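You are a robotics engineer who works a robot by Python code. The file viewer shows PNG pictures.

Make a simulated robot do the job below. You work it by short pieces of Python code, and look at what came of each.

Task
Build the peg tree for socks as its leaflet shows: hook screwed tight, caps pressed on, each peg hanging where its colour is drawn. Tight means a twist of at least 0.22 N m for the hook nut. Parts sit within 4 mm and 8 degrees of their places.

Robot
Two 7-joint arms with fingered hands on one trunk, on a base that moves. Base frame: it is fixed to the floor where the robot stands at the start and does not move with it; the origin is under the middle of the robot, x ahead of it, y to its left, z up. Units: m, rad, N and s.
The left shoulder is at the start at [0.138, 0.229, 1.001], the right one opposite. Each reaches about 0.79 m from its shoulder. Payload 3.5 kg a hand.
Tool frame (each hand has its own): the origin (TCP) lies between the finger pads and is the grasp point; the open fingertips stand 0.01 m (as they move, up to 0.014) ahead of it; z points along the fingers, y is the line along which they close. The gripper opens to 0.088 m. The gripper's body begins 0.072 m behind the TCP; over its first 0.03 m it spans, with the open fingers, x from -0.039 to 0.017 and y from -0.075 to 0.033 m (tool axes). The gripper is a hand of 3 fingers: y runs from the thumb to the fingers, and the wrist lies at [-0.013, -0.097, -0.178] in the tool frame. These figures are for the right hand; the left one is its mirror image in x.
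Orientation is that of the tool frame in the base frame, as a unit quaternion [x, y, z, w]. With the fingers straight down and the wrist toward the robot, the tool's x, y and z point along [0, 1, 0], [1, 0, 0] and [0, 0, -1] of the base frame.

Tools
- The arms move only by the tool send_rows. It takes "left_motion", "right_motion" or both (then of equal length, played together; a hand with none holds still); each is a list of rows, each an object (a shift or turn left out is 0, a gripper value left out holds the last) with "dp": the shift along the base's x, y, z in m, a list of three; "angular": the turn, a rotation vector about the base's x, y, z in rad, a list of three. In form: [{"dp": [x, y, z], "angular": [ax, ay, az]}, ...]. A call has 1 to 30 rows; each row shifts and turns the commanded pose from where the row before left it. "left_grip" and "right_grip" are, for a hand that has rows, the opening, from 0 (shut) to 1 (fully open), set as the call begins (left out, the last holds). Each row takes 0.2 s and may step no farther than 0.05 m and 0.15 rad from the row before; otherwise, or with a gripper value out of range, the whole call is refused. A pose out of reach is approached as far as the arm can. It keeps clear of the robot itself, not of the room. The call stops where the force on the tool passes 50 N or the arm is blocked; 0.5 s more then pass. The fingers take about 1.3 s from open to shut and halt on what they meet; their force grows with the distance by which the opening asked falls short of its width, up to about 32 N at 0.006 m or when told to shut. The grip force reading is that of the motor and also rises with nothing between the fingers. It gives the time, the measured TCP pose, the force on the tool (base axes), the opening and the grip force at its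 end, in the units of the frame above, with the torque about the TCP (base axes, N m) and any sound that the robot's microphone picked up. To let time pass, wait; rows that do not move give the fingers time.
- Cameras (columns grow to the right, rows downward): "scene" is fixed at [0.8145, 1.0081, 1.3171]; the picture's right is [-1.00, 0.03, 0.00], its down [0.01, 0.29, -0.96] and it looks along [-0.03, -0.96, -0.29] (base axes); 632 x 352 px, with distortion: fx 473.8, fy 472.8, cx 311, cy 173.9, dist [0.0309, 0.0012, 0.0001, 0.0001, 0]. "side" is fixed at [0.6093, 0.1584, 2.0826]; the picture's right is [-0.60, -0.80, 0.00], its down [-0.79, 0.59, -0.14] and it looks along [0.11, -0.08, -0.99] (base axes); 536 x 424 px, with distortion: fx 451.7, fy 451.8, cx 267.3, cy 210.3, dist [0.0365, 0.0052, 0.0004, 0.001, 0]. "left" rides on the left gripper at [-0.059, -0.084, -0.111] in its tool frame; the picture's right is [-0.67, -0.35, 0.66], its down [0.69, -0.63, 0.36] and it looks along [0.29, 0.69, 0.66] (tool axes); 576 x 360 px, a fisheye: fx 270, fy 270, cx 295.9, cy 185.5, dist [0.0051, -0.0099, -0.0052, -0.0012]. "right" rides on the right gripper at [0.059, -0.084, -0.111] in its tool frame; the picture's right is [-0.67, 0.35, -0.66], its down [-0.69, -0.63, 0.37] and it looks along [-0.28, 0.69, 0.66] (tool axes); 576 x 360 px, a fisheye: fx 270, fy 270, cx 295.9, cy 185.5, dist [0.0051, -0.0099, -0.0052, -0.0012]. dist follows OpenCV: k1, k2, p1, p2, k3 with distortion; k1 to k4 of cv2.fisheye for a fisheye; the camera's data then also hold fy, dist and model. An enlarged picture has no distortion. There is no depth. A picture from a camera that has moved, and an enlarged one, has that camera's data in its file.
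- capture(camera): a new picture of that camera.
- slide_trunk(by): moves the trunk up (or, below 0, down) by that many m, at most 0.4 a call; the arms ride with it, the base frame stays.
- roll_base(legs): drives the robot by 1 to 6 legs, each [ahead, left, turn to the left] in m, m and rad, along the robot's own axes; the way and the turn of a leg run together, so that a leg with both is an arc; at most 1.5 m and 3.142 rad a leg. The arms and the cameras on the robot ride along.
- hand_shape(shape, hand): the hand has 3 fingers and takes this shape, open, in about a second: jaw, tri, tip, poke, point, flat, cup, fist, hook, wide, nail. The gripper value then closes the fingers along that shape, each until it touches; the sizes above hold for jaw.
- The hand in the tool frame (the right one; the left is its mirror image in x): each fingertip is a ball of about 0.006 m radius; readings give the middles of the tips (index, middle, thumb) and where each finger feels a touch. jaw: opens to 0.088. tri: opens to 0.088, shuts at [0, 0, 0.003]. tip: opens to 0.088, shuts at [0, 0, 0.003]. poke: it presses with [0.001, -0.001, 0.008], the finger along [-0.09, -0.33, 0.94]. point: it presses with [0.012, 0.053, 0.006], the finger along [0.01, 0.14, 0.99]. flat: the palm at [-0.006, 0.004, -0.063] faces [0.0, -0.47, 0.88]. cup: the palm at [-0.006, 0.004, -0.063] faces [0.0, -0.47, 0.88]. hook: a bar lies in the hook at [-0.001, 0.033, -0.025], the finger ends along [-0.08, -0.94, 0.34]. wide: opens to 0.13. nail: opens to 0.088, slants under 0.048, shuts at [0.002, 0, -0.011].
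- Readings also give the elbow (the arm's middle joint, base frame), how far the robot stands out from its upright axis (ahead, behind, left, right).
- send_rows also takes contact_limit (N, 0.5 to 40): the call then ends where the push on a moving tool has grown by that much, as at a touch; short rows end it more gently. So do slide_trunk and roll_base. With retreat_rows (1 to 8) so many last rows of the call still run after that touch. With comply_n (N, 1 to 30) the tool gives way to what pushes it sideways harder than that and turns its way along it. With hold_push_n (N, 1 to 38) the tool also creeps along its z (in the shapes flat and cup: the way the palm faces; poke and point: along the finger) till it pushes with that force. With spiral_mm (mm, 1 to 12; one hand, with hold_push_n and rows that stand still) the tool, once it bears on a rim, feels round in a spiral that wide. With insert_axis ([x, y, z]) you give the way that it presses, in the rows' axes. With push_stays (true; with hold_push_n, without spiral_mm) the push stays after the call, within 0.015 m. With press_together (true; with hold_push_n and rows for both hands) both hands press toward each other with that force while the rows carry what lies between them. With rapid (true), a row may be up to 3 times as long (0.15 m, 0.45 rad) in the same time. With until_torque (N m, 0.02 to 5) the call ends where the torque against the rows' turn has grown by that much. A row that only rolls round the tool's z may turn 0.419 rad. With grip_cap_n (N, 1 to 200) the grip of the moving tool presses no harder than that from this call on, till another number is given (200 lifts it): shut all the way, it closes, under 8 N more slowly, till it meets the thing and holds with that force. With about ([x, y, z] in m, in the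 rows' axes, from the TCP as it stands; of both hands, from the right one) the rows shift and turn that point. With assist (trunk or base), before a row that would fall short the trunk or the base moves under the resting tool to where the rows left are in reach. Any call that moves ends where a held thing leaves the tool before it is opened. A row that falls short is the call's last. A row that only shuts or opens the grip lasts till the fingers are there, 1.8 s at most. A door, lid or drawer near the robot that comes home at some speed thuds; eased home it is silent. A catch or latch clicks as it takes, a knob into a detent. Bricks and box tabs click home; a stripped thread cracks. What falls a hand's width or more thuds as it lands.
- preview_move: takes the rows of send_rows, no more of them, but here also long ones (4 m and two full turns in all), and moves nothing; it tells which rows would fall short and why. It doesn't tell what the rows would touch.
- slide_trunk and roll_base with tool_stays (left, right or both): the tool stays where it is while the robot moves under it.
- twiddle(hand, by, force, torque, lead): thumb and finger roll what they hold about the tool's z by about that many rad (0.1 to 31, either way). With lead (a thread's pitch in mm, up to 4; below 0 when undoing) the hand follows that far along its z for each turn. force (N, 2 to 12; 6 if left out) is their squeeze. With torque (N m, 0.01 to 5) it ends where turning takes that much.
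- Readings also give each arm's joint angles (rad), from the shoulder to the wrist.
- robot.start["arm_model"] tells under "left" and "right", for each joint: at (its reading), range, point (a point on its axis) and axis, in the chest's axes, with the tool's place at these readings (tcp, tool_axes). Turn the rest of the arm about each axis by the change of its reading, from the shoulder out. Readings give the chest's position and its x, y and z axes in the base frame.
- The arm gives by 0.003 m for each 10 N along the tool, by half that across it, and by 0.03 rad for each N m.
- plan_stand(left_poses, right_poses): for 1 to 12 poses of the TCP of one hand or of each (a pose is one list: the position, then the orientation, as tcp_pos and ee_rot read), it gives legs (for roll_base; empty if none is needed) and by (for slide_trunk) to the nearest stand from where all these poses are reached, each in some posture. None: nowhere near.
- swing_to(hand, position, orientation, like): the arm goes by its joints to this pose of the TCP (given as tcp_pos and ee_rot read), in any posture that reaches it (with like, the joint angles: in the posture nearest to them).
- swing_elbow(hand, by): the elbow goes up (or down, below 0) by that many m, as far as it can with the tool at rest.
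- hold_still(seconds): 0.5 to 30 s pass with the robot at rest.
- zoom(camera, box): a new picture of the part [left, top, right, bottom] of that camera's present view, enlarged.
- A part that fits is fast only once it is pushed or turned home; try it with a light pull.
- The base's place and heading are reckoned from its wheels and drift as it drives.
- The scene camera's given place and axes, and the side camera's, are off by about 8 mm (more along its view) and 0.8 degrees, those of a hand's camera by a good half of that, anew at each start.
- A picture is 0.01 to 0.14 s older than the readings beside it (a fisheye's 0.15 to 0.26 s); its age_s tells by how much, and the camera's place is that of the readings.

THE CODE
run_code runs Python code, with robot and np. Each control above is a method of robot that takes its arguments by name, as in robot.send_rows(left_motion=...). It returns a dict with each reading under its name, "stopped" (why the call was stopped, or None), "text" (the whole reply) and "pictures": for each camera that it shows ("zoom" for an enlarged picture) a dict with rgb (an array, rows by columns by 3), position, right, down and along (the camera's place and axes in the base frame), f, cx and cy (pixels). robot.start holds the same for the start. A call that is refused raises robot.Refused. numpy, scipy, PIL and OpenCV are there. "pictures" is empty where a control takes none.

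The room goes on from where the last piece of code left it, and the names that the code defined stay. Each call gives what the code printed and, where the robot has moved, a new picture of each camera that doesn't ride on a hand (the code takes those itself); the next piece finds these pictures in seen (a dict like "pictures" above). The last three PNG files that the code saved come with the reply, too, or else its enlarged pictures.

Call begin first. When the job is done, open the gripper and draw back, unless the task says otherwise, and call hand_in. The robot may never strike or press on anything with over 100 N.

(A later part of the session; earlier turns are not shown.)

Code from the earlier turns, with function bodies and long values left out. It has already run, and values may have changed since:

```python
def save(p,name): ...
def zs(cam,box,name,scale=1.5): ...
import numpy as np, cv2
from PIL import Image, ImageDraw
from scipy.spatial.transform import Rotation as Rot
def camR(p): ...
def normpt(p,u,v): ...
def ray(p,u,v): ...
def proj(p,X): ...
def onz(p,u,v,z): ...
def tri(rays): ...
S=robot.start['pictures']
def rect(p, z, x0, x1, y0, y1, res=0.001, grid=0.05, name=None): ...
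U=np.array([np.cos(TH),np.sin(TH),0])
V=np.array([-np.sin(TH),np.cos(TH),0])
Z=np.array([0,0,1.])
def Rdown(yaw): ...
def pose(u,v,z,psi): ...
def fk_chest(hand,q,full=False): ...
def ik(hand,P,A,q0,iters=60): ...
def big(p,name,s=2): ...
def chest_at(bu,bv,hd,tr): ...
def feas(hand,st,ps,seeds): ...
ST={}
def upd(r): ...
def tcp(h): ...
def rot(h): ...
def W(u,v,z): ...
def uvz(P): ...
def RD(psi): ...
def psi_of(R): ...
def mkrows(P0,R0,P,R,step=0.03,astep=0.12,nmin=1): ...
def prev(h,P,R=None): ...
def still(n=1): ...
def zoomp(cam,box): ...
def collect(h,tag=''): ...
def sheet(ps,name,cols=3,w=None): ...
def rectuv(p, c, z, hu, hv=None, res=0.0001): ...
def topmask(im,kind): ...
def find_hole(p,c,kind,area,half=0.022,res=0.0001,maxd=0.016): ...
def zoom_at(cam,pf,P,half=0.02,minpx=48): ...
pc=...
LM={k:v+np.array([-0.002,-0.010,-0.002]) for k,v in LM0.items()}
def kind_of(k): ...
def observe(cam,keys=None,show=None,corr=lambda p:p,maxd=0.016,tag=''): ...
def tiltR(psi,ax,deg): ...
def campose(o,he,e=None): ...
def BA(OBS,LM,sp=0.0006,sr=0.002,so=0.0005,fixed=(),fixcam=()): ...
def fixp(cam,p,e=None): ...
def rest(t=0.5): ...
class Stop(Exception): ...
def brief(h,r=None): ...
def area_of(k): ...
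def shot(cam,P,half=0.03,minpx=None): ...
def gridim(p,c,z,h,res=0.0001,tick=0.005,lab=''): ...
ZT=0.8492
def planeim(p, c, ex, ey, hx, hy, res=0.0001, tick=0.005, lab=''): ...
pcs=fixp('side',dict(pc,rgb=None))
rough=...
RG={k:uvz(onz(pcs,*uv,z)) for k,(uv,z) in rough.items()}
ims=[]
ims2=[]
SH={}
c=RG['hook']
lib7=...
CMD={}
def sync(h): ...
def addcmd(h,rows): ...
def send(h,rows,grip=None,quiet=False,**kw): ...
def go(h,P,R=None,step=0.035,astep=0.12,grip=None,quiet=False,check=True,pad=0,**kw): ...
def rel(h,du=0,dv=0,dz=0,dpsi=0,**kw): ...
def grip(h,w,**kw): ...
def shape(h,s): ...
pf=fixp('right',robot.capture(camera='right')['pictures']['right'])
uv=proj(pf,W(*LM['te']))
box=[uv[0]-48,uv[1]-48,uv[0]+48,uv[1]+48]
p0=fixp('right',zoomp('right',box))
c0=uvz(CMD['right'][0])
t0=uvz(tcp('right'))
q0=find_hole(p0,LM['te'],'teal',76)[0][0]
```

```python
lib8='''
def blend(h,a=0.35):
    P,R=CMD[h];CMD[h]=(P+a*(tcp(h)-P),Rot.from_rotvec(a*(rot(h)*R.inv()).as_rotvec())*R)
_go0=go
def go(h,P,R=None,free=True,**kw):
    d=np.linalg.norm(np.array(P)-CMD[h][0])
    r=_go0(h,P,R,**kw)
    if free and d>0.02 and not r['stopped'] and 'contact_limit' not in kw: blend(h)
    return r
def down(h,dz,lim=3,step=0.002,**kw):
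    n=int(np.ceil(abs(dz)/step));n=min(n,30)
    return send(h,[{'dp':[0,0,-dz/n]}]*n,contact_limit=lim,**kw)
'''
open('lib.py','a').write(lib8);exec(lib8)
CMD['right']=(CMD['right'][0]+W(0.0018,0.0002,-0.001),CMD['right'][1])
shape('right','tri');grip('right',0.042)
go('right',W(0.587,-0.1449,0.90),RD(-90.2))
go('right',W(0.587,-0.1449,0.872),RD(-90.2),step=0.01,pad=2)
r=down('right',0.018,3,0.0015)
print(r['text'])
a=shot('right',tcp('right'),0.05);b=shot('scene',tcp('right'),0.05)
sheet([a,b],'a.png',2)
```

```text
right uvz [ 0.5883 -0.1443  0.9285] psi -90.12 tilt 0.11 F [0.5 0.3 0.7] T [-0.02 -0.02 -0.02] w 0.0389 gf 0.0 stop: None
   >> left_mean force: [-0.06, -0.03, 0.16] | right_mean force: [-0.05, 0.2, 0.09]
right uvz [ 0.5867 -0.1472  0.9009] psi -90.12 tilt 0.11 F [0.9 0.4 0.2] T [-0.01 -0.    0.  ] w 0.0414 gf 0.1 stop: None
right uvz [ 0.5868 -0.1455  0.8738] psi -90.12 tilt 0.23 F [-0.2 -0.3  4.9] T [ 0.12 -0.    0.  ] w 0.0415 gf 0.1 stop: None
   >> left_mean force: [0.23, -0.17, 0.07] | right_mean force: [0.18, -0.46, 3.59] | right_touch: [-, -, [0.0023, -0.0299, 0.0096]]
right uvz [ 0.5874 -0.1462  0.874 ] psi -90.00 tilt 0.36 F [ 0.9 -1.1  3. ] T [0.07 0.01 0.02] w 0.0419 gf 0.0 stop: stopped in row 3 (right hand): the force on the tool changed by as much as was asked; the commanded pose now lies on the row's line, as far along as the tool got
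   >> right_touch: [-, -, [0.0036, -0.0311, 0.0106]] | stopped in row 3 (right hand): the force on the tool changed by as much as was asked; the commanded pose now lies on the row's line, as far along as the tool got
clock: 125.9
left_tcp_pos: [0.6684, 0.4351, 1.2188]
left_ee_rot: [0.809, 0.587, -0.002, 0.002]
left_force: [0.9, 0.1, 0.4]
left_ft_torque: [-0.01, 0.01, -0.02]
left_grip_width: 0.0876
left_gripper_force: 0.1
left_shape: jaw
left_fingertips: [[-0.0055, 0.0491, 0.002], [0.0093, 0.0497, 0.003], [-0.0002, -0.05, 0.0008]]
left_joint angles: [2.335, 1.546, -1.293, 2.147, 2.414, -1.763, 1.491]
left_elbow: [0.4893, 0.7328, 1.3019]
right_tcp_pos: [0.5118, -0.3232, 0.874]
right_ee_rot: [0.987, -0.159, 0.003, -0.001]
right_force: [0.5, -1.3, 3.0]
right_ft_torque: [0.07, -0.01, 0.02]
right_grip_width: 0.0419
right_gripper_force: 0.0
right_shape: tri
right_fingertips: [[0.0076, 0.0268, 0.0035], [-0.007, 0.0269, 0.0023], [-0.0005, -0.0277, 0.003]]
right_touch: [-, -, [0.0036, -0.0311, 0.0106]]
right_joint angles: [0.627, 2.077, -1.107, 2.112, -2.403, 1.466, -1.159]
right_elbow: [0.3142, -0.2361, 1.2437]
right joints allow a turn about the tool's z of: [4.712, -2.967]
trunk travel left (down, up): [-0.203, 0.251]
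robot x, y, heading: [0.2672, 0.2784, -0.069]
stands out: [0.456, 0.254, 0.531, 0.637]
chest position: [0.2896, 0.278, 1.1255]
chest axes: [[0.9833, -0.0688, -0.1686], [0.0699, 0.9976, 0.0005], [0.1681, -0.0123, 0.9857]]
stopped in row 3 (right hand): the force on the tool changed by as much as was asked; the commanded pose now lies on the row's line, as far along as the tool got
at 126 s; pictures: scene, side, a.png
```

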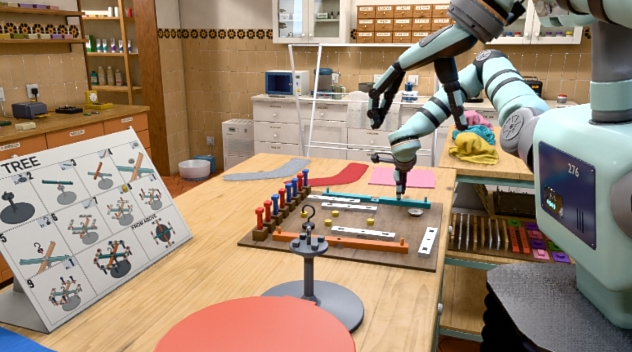

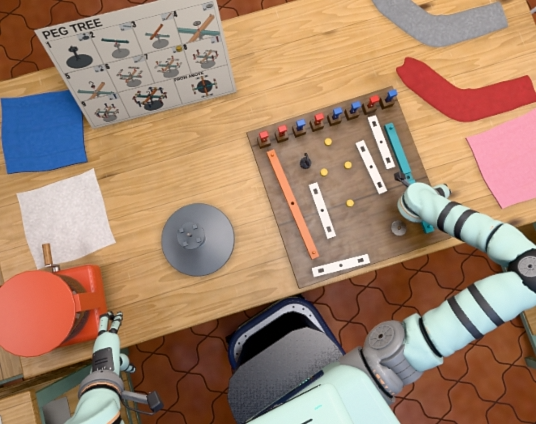

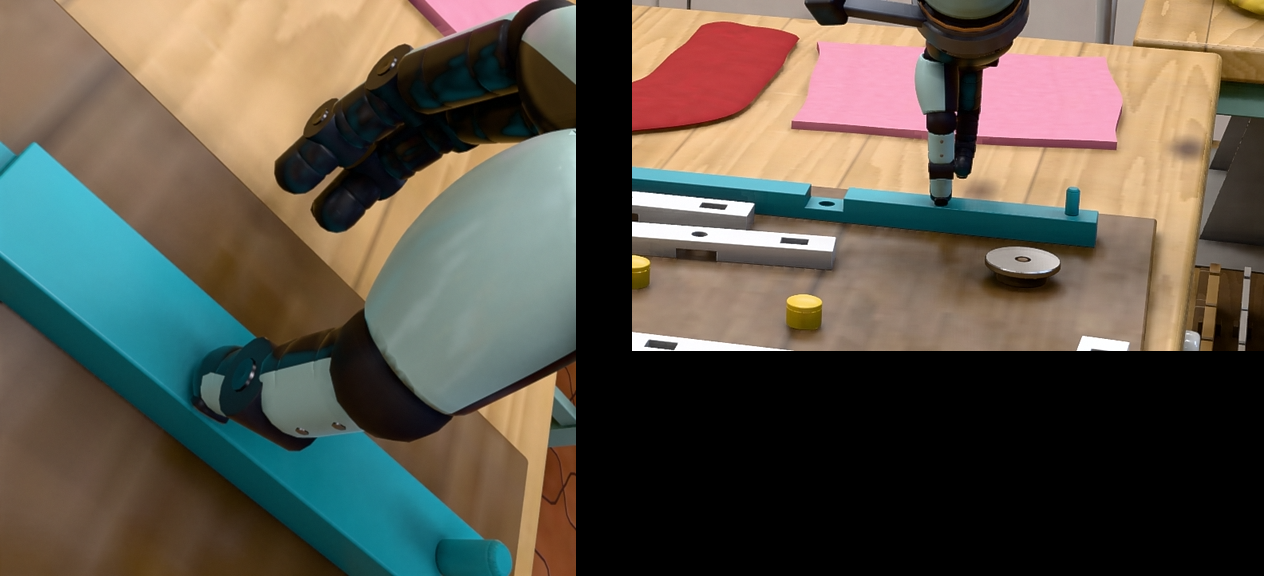

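```python
rel('right',dz=0.06,step=0.015);rest()
pf=fixp('right',robot.capture(camera='right')['pictures']['right']);big(pf,'a.png')
ps=fixp('side',zoomp('side',[240,80,460,295]))
a=rectuv(ps,(0.68,0.05),0.862,0.25,0.25,0.0006)[0];b=rectuv(dict(pcs,rgb=np.array(Image.fromarray(S['side']['rgb']))),(0.68,0.05),0.862,0.25,0.25,0.0006)[0]
b=rectuv(fixp('side',S['side']),(0.68,0.05),0.862,0.25,0.25,0.0006)[0]
sheet([Image.fromarray(a),Image.fromarray(b)],'b.png',2)
```

```text
right uvz [ 0.5877 -0.1447  0.9333] psi -89.89 tilt 0.23 F [-0.5  0.3  0.2] T [-0.03  0.01  0.04] w 0.0418 gf 0.0 stop: None
at 128 s; pictures: scene, side, a.png, b.png
```

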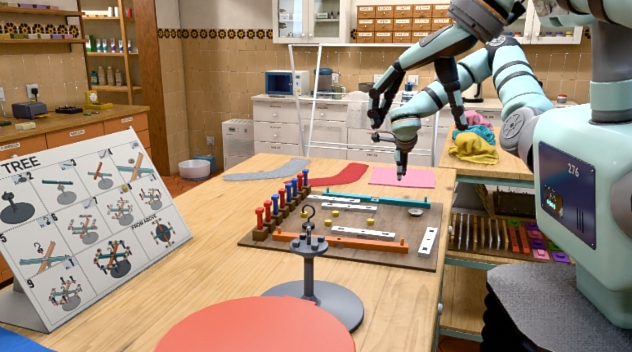

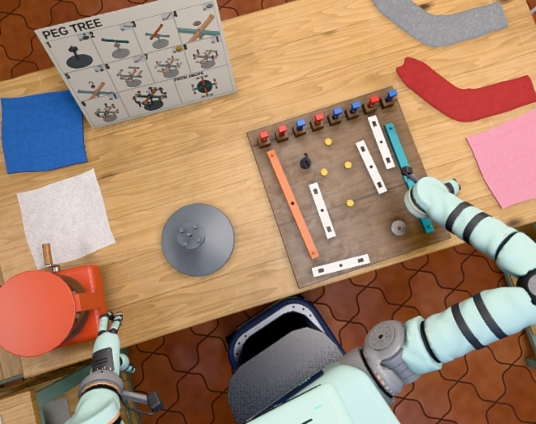

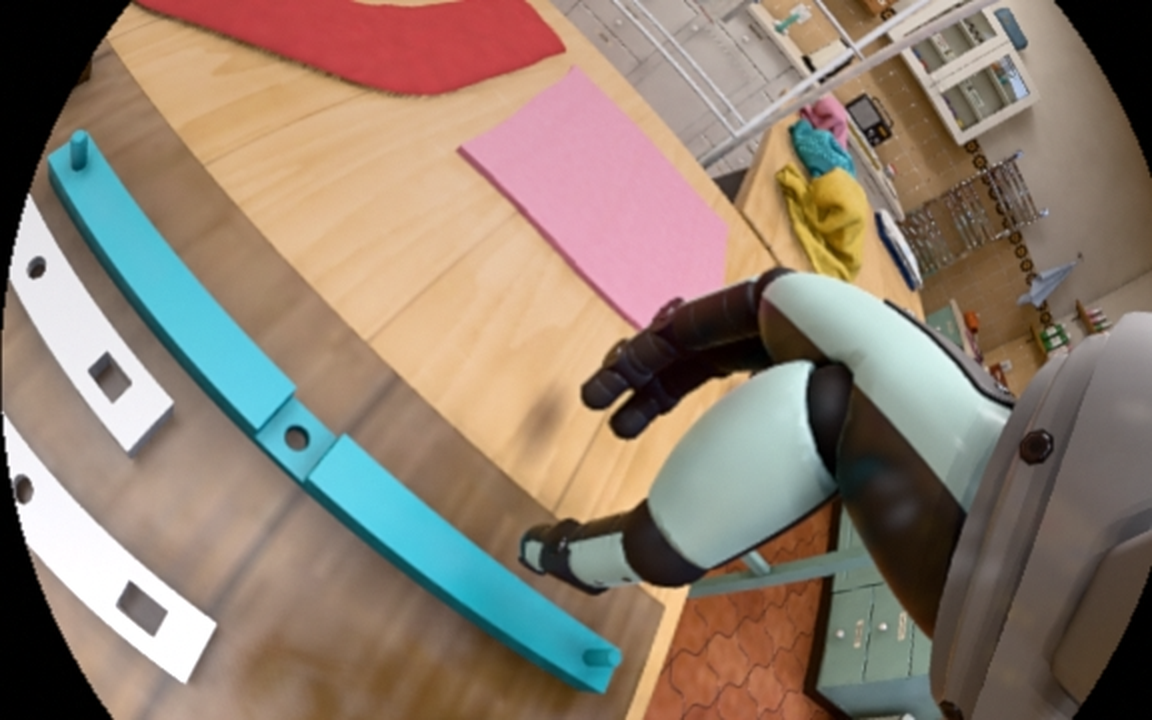

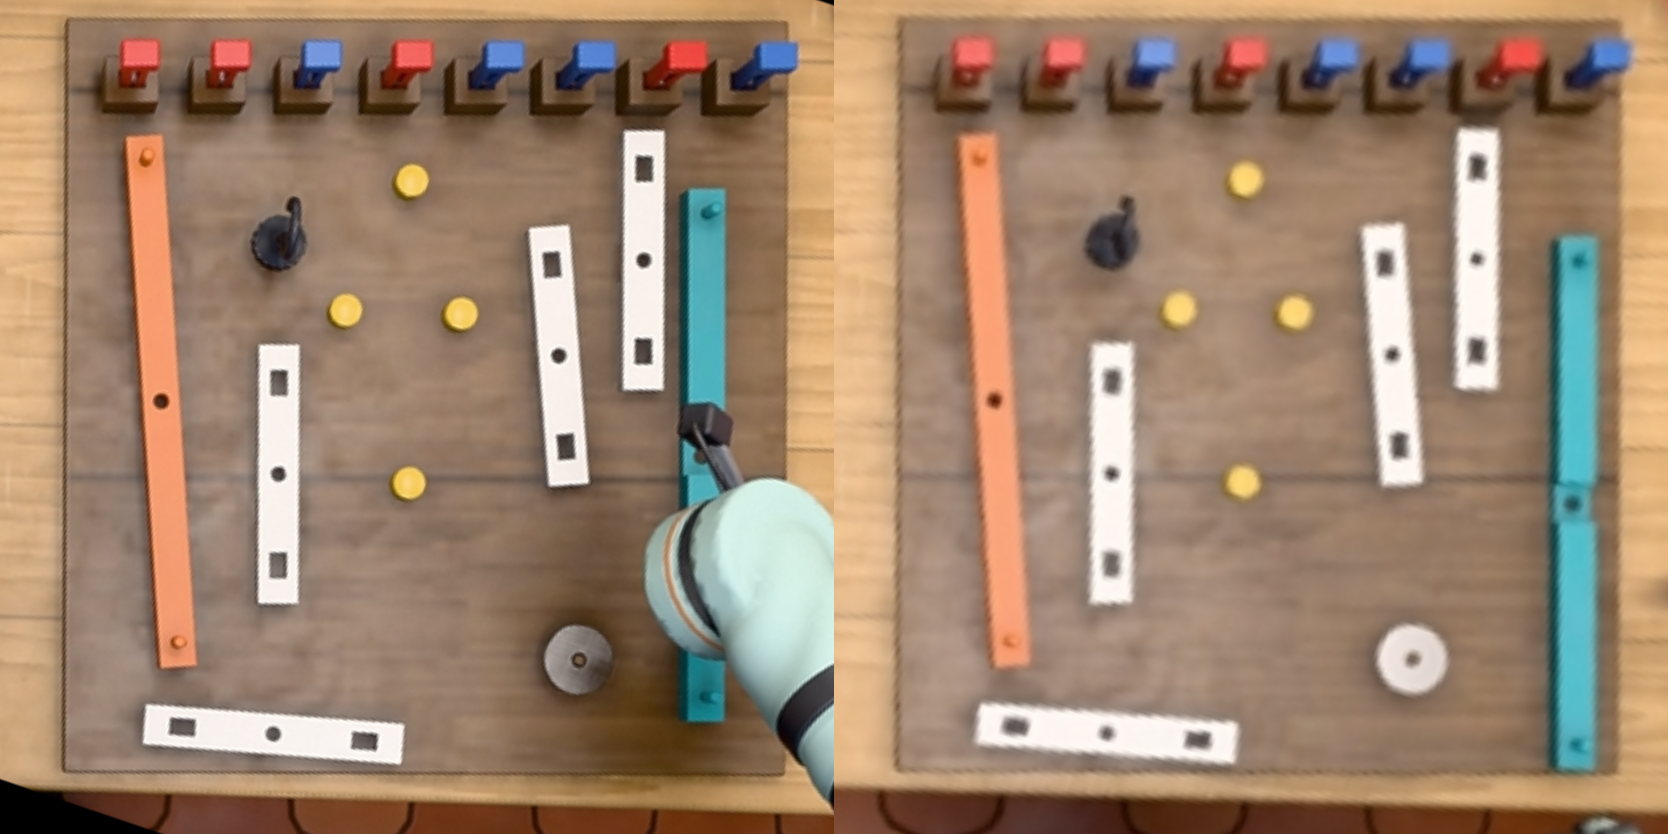

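```python
def hole(cam,c,kind,area=76,maxd=0.012,ret=False):
    p=shot(cam,W(*c),0.025)
    res,im=find_hole(p,np.array(c,float),kind,area,half=maxd+0.009,maxd=maxd)
    if res is None:
        Image.fromarray(im).save('fail.png');raise Stop('hole not found')
    return (res[0],res[1],p) if ret else res[0]
te=hole('right',LM['te']+[0.029,0.024,0],'teal');print(te)
go('right',W(te[0]-0.040,te[1],0.89),RD(-90.2),step=0.015);rest()
te2=hole('right',te,'teal');print(te2)
assert np.linalg.norm(te2-te)<0.003
go('right',W(te2[0]-0.040,te2[1],0.880),RD(-90.2),step=0.015)
r=down('right',0.880-0.8615,3,0.002);rest()
a=shot('right',tcp('right'),0.05);b=shot('scene',tcp('right'),0.05)
sheet([a,b],'a.png',2)
```

```text
[ 0.6545 -0.1216  0.8573]
right uvz [ 0.6132 -0.1215  0.8902] psi -90.46 tilt 0.26 F [-0.9  0.4  0.6] T [-0.04 -0.03  0.  ] w 0.0418 gf 0.1 stop: None
[ 0.6555 -0.1242  0.8573]
right uvz [ 0.6155 -0.1238  0.88  ] psi -90.46 tilt 0.11 F [-0.3  0.1  0. ] T [-0.01 -0.03 -0.01] w 0.0418 gf 0.1 stop: None
right uvz [ 0.6156 -0.1231  0.8626] psi -90.46 tilt 0.11 F [ 0.4 -0.6 -0.6] T [-0.01  0.04  0.02] w 0.0418 gf 0.1 stop: None
at 133 s; pictures: scene, side, a.png
```

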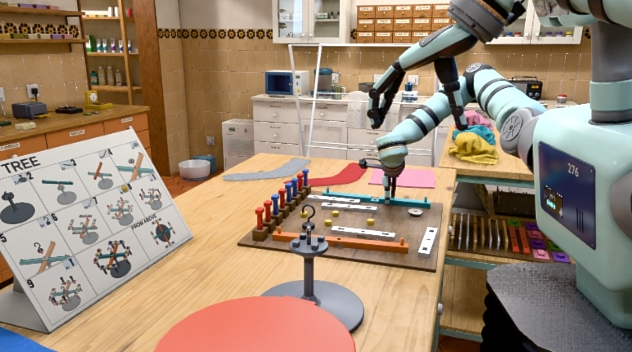

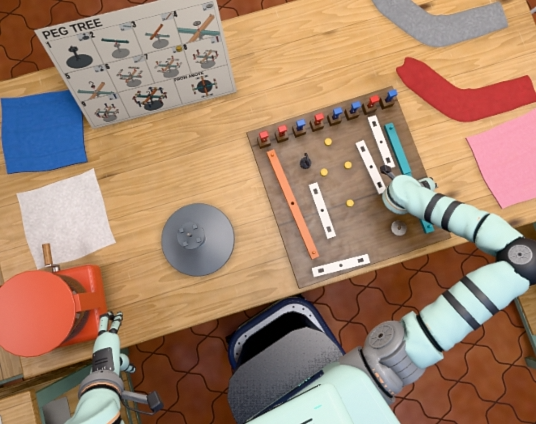

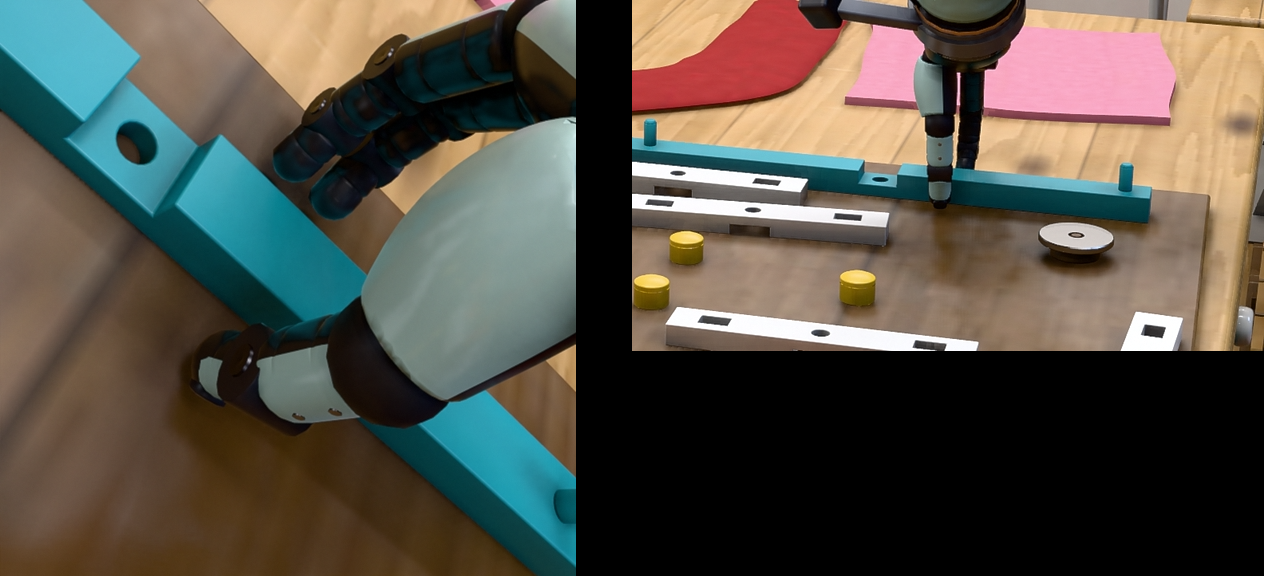

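```python
def intool(h,q): return rot(h).inv().apply(W(*q)-tcp(h))
q=hole('right',te,'teal');print(q,intool('right',q))
d=q-uvz(tcp('right'));print(d)
rel('right',dv=d[1],dz=-0.0008,pad=2)
q=hole('right',te,'teal');print(q,intool('right',q))
r=grip('right',0);rest();print(ST['right_fingertips'],ST.get('right_touch'))
q=hole('right',te,'teal');print(q,intool('right',q))
rel('right',dz=0.03,step=0.008);r=rest(1.0);brief('right',r)
a=shot('right',tcp('right'),0.05);b=fixp('scene',zoomp('scene',[320,150,440,220]))
sheet([a,b],'a.png',2)
```

```text
[ 0.6565 -0.1234  0.8573] [ 0.0409 -0.0001  0.0056]
[ 0.0409 -0.0002 -0.0055]
right uvz [ 0.6149 -0.123   0.8609] psi -90.46 tilt 0.11 F [-0.3 -0.3 -0.1] T [ 0.    0.   -0.02] w 0.0418 gf 0.0 stop: None
   >> left_mean force: [-0.07, 0.19, -0.24] | right_mean force: [0.35, -0.39, 0.31]
[ 0.6564 -0.1227  0.8573] [ 0.0415 -0.0007  0.0037]
right uvz [ 0.6143 -0.1231  0.8621] psi -90.46 tilt 0.23 F [0.6 0.3 0. ] T [-0.02 -0.08  0.  ] w 0.0164 gf 31.7 stop: None
   >> left_mean force: [0.05, 0.21, -0.04] | right_mean force: [0.02, -0.09, -0.01] | right_touch: [[0.0008, 0.0138, 0.0039], [-0.0119, 0.0074, 0.0026], [0.0016, -0.0096, 0.0018]]
[[0.002, 0.0157, 0.0035], [-0.0126, 0.0105, 0.0012], [0.006, -0.0123, 0.0025]] [[0.0036, 0.0145, 0.002], [-0.0123, 0.0079, 0.0022], [0.0042, -0.0097, 0.0023]]
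Traceback (most recent call last):
  File "code32", line 7, in <module>
    q=hole('right',te,'teal');print(q,intool('right',q))
  File "code31", line 5, in hole
    Image.fromarray(im).save('fail.png');raise Stop('hole not found')
                                         ^^^^^^^^^^^^^^^^^^^^^^^^^^^^
Stop: hole not found
at 137 s; pictures: scene, side, fail.png
```

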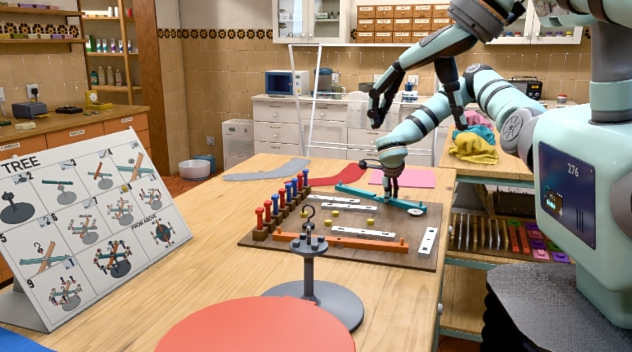

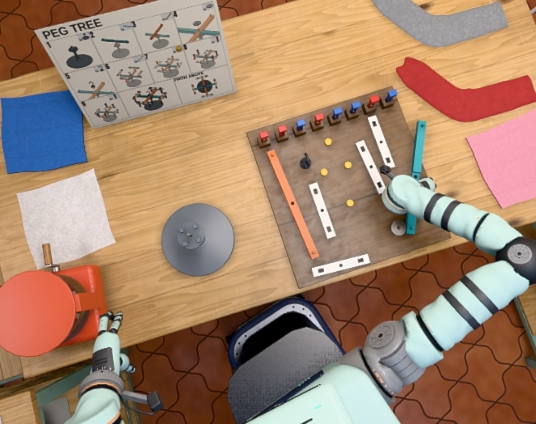

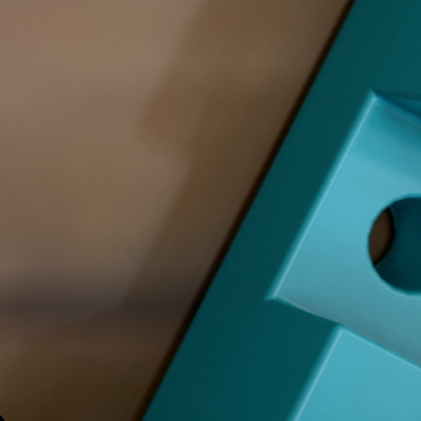

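```python
a=shot('right',tcp('right'),0.05);b=fixp('scene',zoomp('scene',[330,170,440,230]));c=shot('side',W(0.534,-0.048,0.86))
sheet([a,b,gridim(c,(0.5338,-0.0476),0.8615,0.04,0.00015)],'a.png',3)
print(ST['text'])
```

```text
clock: 136.5
left_tcp_pos: [0.6686, 0.4339, 1.2193]
left_ee_rot: [0.81, 0.587, -0.003, 0.002]
left_force: [-0.6, 0.0, -0.3]
left_mean force: [-0.13, -0.19, 0.13]
left_ft_torque: [-0.02, -0.01, 0.01]
left_grip_width: 0.0876
left_gripper_force: 0.1
left_shape: jaw
left_fingertips: [[-0.0055, 0.0491, 0.002], [0.0093, 0.0497, 0.003], [-0.0002, -0.05, 0.0008]]
left_joint angles: [2.337, 1.546, -1.293, 2.149, 2.414, -1.763, 1.492]
left_elbow: [0.4893, 0.7328, 1.3019]
right_tcp_pos: [0.5447, -0.3099, 0.8621]
right_ee_rot: [0.987, -0.163, -0.003, 0.0]
right_force: [0.3, 0.2, -0.2]
right_mean force: [-0.26, 0.0, 0.14]
right_ft_torque: [-0.01, 0.01, -0.07]
right_grip_width: 0.0153
right_gripper_force: 31.9
right_shape: tri
right_fingertips: [[0.002, 0.0157, 0.0035], [-0.0126, 0.0105, 0.0012], [0.006, -0.0123, 0.0025]]
right_touch: [[0.0036, 0.0145, 0.002], [-0.0123, 0.0079, 0.0022], [0.0042, -0.0097, 0.0023]]
right_joint angles: [0.583, 1.927, -0.969, 2.04, -2.491, 1.651, -1.225]
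right_elbow: [0.3321, -0.2506, 1.2061]
trunk travel left (down, up): [-0.203, 0.251]
robot x, y, heading: [0.2672, 0.2784, -0.069]
stands out: [0.456, 0.254, 0.531, 0.61]
chest position: [0.2895, 0.2759, 1.125]
chest axes: [[0.9832, -0.0687, -0.1689], [0.0699, 0.9976, 0.0008], [0.1684, -0.0126, 0.9856]]
at 137 s; pictures: a.png
```

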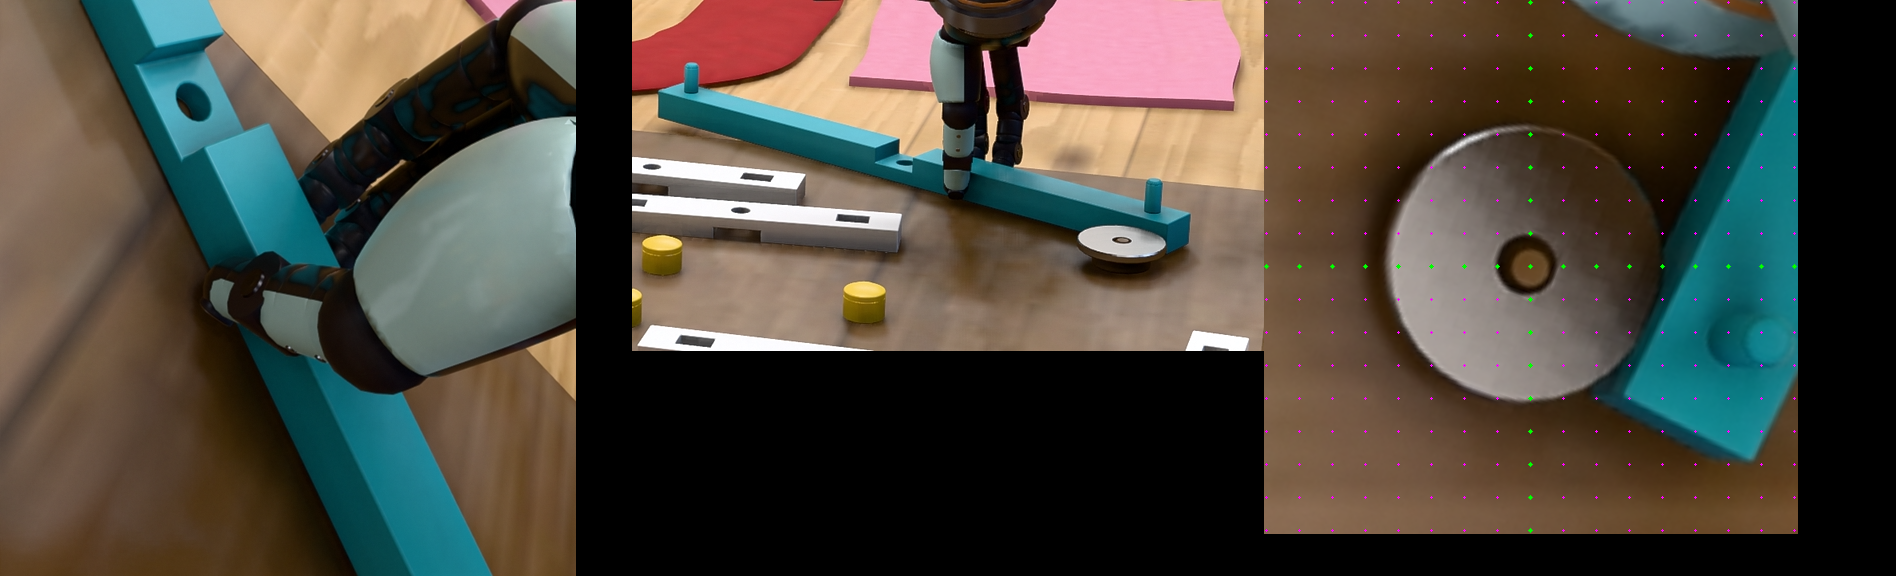

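```python
def tips(h): print('   tips',ST[h+'_fingertips'],'touch',ST.get(h+'_touch'),'w',ST[h+'_grip_width'],'gf',ST[h+'_gripper_force'])
def upd(r):
    if 'clock' in r:
        for k in ('left_touch','right_touch','left_mean force','right_mean force'): ST.pop(k,None)
    for k,v in r.items():
        if k not in('pictures',): ST[k]=v
    return r
r=send('right',still(5),grip=0,grip_cap_n=8);rest();tips('right')
a=shot('right',tcp('right'),0.05);b=fixp('scene',zoomp('scene',[330,170,440,230]))
sheet([a,b],'a.png',3)
```

```text
right uvz [ 0.6145 -0.1231  0.8622] psi -90.34 tilt 0.36 F [-0.7 -0.   0.4] T [-0.02  0.    0.07] w 0.0162 gf 8.2 stop: None
   >> left_mean force: [-0.17, 0.24, 0.09] | right_mean force: [0.05, 0.0, 0.25] | right_touch: [[0.0069, 0.009, 0.0026], [-0.0071, 0.0125, 0.0034], [-0.0017, -0.0111, 0.0021]]
   tips [[0.0081, 0.0135, 0.0038], [-0.0066, 0.0154, 0.0032], [-0.0012, -0.0159, 0.0012]] touch [[0.0072, 0.0104, 0.0028], [-0.0071, 0.0114, 0.0033], [-0.0006, -0.0108, 0.0026]] w 0.0167 gf 8.2
at 139 s; pictures: scene, side, a.png
```

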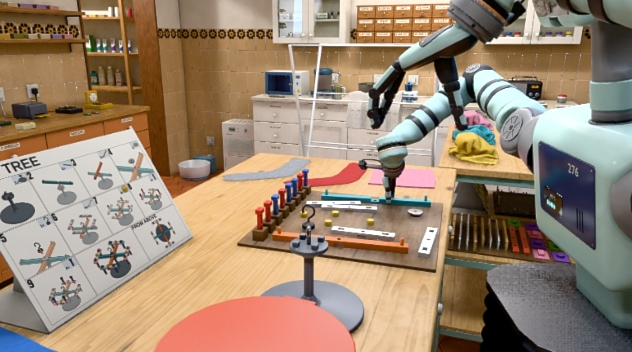

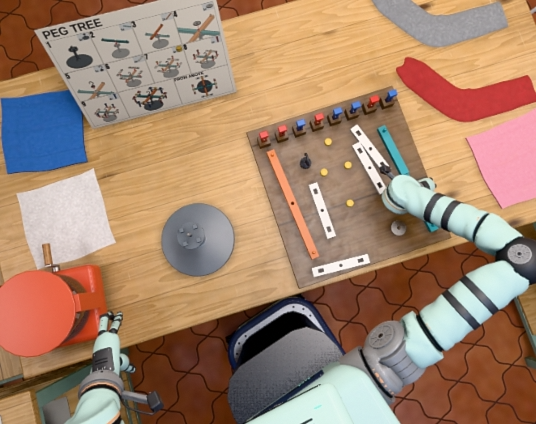

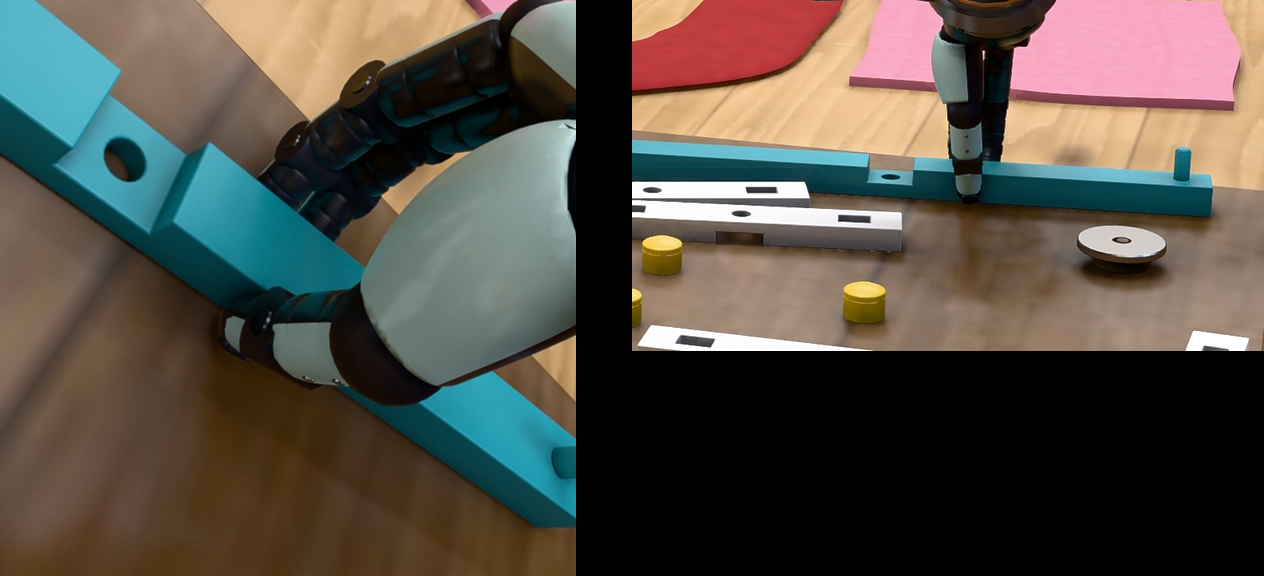

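```python
def trayview(name='b.png'):
    ps=fixp('side',zoomp('side',[240,80,460,295]))
    gridim(ps,(0.68,0.05),0.862,0.25,0.0005,0.05).save(name)
trayview()
pf=fixp('right',robot.capture(camera='right')['pictures']['right']);big(pf,'a.png')
```

```text
at 139 s; pictures: b.png, a.png
```

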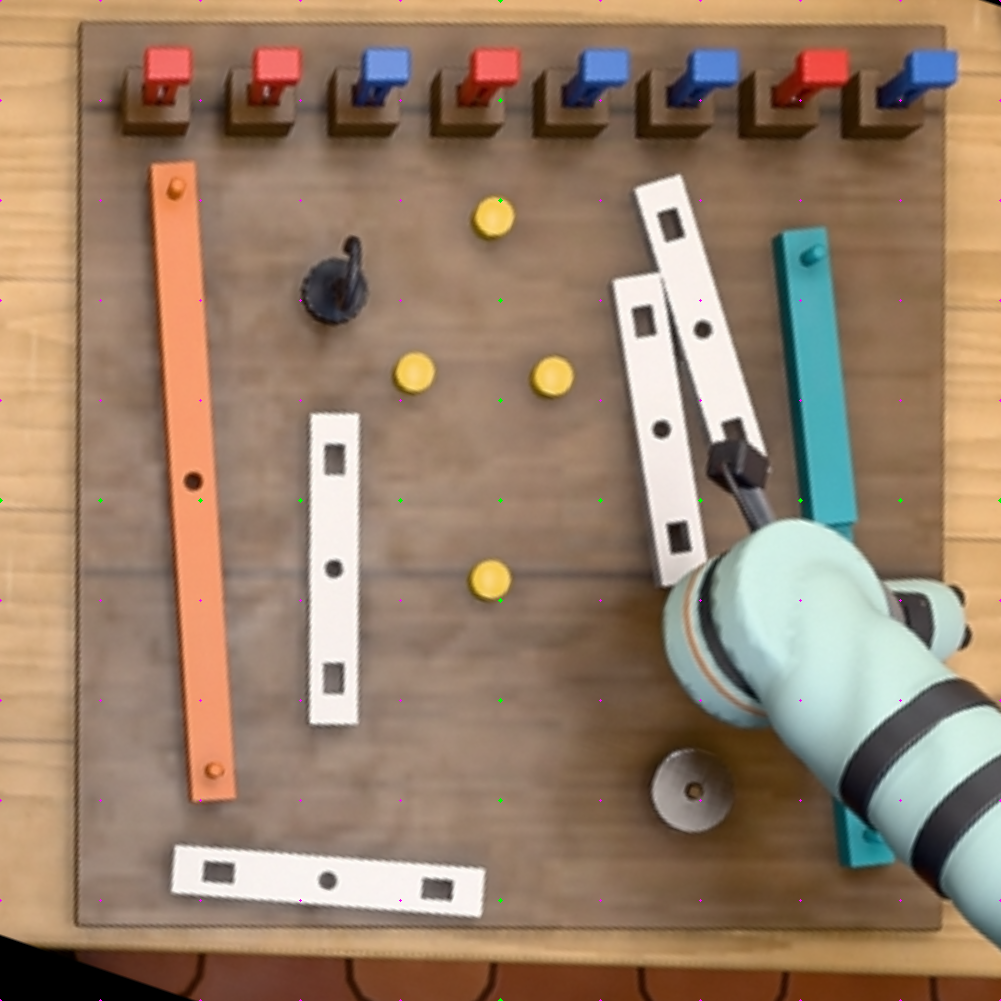

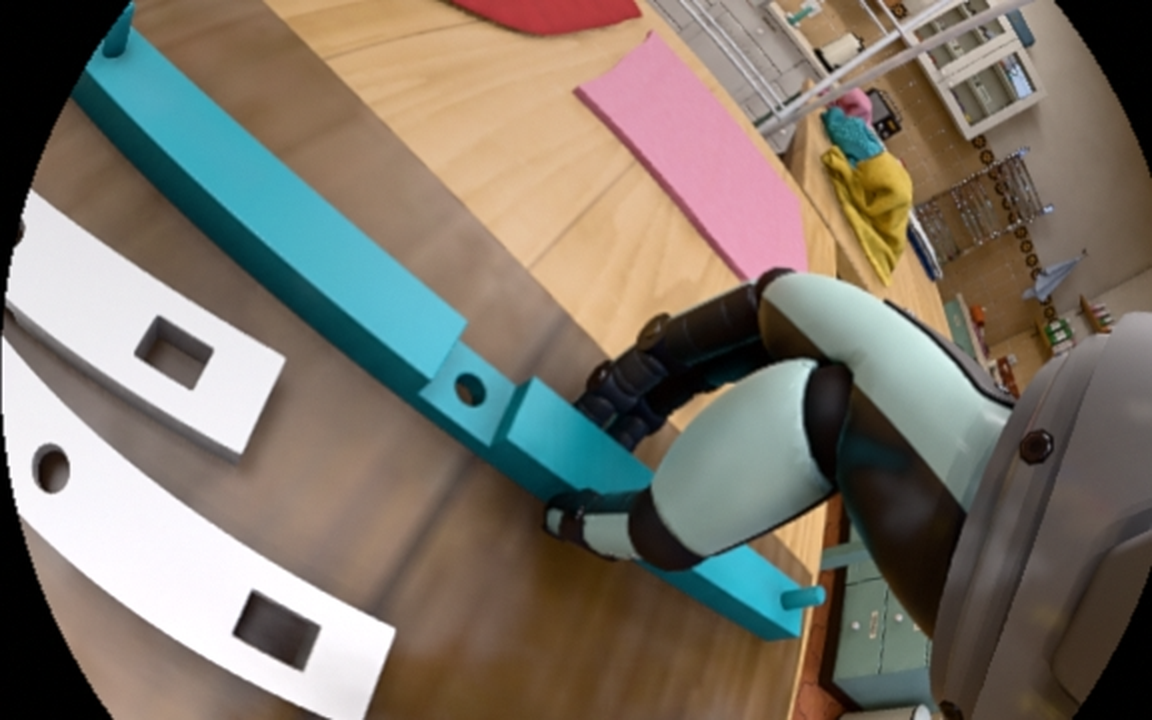

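```python
rel('right',dz=0.015,step=0.003);r=rest(1.5);brief('right',r);tips('right')
a=shot('right',tcp('right'),0.05);b=fixp('scene',zoomp('scene',[320,160,440,225]))
sheet([a,b],'a.png',3)
```

```text
right uvz [ 0.6146 -0.1238  0.8771] psi -90.34 tilt 0.36 F [-0.3  1.  -0.3] T [-0.01 -0.01 -0.01] w 0.0175 gf 7.4 stop: None
   >> right_touch: [[0.0073, 0.0106, 0.0036], [-0.0066, 0.0105, 0.0033], [0.0003, -0.0107, 0.003]]
right uvz [ 0.6145 -0.1239  0.877 ] psi -90.45 tilt 0.36 F [ 0.4 -0.6 -1.1] T [0.03 0.03 0.01] w 0.0175 gf 7.9 stop: None
   >> left_mean force: [-0.08, -0.16, -0.1] | right_mean force: [-0.22, -0.06, -0.9] | right_touch: [[0.0069, 0.0105, 0.0031], [-0.0067, 0.0112, 0.0028], [0.0012, -0.0104, 0.003]]
   tips [[0.0068, 0.0148, 0.0028], [-0.0073, 0.0149, 0.0036], [0.0005, -0.0156, 0.0033]] touch [[0.0069, 0.0105, 0.0031], [-0.0067, 0.0112, 0.0028], [0.0012, -0.0104, 0.003]] w 0.0175 gf 7.9
at 141 s; pictures: scene, side, a.png
```

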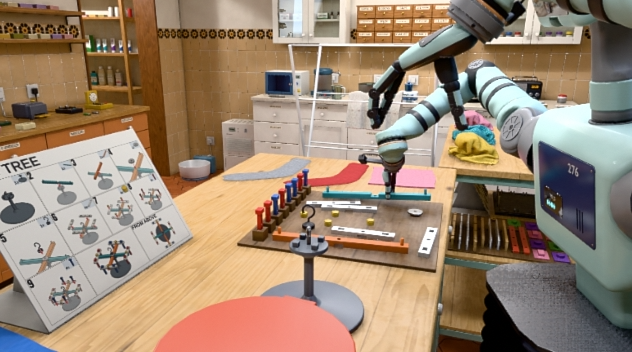

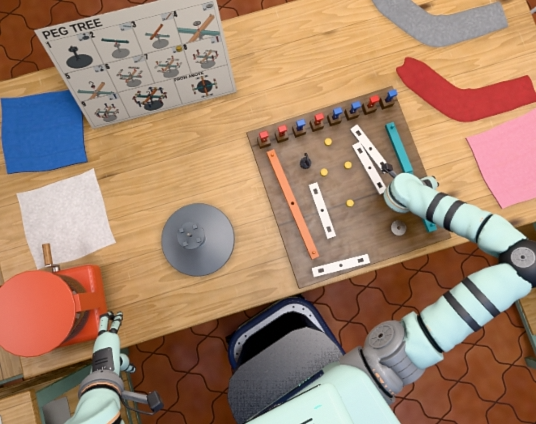

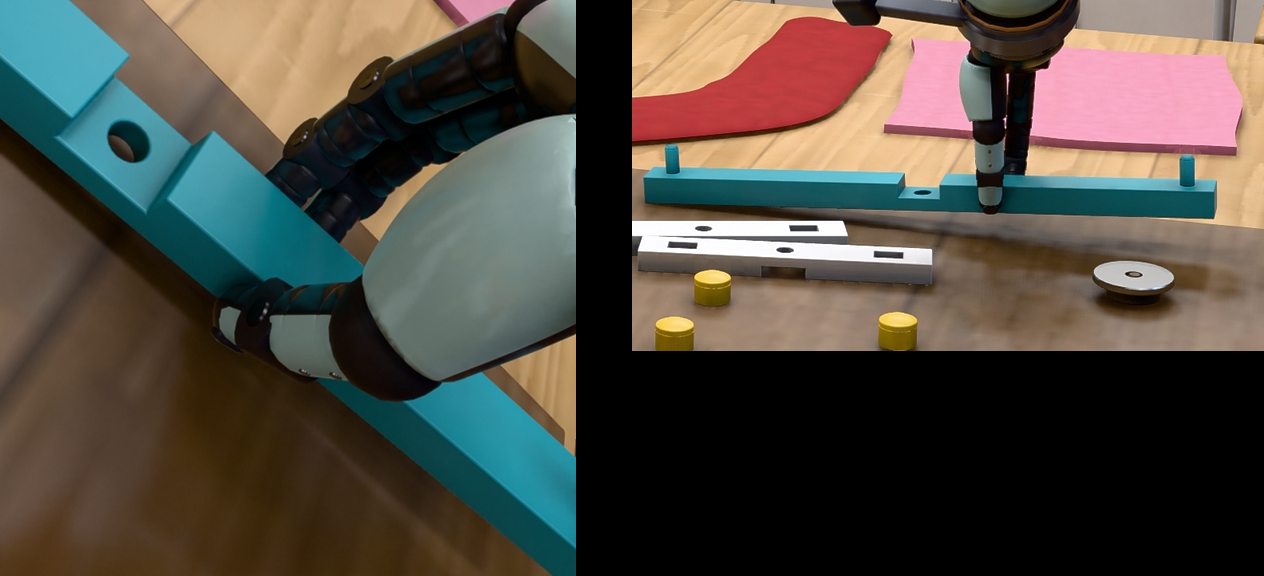

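```python
rel('right',dz=0.015,step=0.003);rest(0.5)
box=[320,155,440,220]
b1=fixp('scene',zoomp('scene',box));rest(5);b2=fixp('scene',zoomp('scene',box));tips('right')
ims=[planeim(b,(0.655,-0.123,0.89),(-1,0,0),(0,0,1),0.18,0.03,0.00025,0.01) for b in(b1,b2)]
sheet(ims,'a.png',1)
```

```text
right uvz [ 0.6149 -0.1236  0.8915] psi -90.45 tilt 0.36 F [ 0.3 -0.4 -1.1] T [-0.02  0.02  0.02] w 0.0178 gf 8.1 stop: None
   >> right_touch: [[0.0083, 0.0116, 0.0033], [-0.0085, 0.0101, 0.0027], [0.001, -0.0113, 0.0027]]
   tips [[0.0081, 0.0136, 0.003], [-0.0073, 0.0152, 0.0034], [-0.0002, -0.016, 0.0028]] touch [[0.0077, 0.0114, 0.0032], [-0.0076, 0.0115, 0.0024], [0.0003, -0.0109, 0.003]] w 0.0174 gf 7.9
at 148 s; pictures: scene, side, a.png
```

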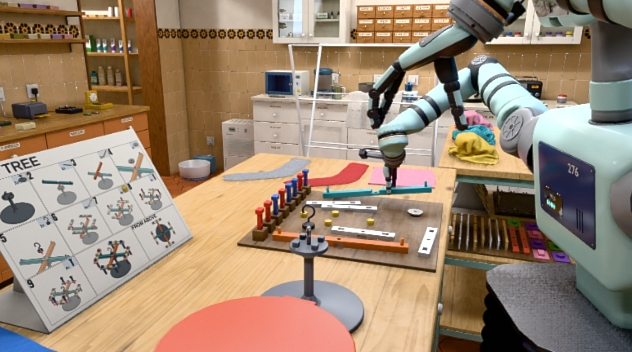

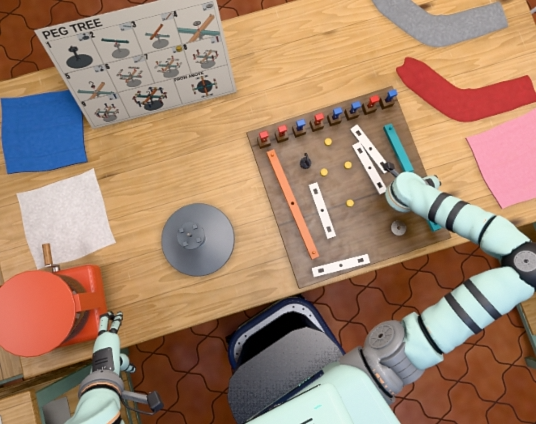

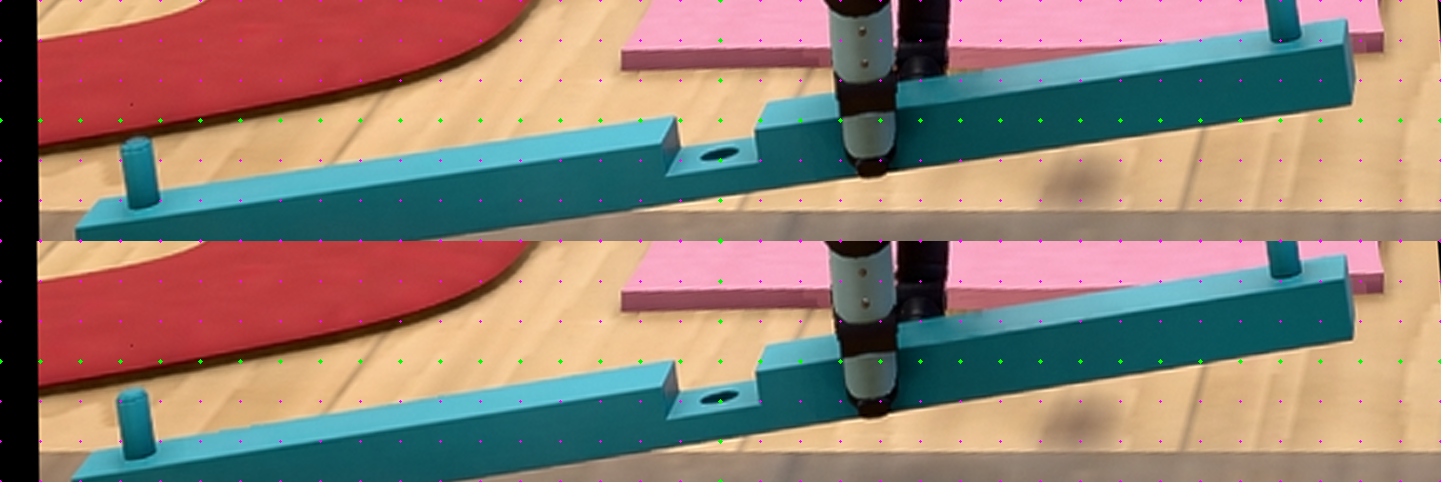

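```python
go('right',CMD['right'][0]+W(0,0,-0.022),step=0.003)
down('right',uvz(CMD['right'][0])[2]-0.8612,2.5,0.001)
grip('right',0.026);grip('right',0.040);rest();tips('right')
q=hole('right',te,'teal');print(q,intool('right',q))
trayview()
```

```text
right uvz [ 0.6154 -0.123   0.8682] psi -90.45 tilt 0.36 F [-0.4 -0.4 -1.1] T [ 0.04  0.   -0.04] w 0.0172 gf 7.5 stop: None
   >> right_touch: [[0.0081, 0.0105, 0.003], [-0.0078, 0.0106, 0.0025], [0.0001, -0.0104, 0.0031]]
right uvz [ 0.6159 -0.1243  0.863 ] psi -90.45 tilt 0.36 F [ 0.   0.2 -0.6] T [ 0.03 -0.02  0.  ] w 0.0172 gf 7.6 stop: None
   >> right_touch: [[0.0085, 0.0105, 0.0031], [-0.0087, 0.0109, 0.0027], [0.0004, -0.0113, 0.0032]]
right uvz [ 0.6153 -0.1224  0.8623] psi -90.45 tilt 0.36 F [-0.2 -1.2 -0.2] T [-0.   -0.02  0.02] w 0.0237 gf 0.0 stop: None
   >> left_mean force: [-0.07, 0.32, -0.09] | right_mean force: [-0.14, 0.08, -0.25]
right uvz [ 0.6153 -0.1224  0.8623] psi -90.45 tilt 0.36 F [ 0.5 -0.8  0.6] T [ 0.    0.   -0.01] w 0.0371 gf 0.0 stop: None
   >> left_mean force: [-0.46, -0.03, -0.03] | right_mean force: [-0.25, -0.11, 0.13]
   tips [[0.0075, 0.0264, 0.0028], [-0.0075, 0.0269, 0.0041], [0.0006, -0.0258, 0.0035]] touch None w 0.0371 gf 0.1
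[ 0.6564 -0.1228  0.8573] [0.0412 0.0001 0.0048]
at 155 s; pictures: scene, side, b.png
```

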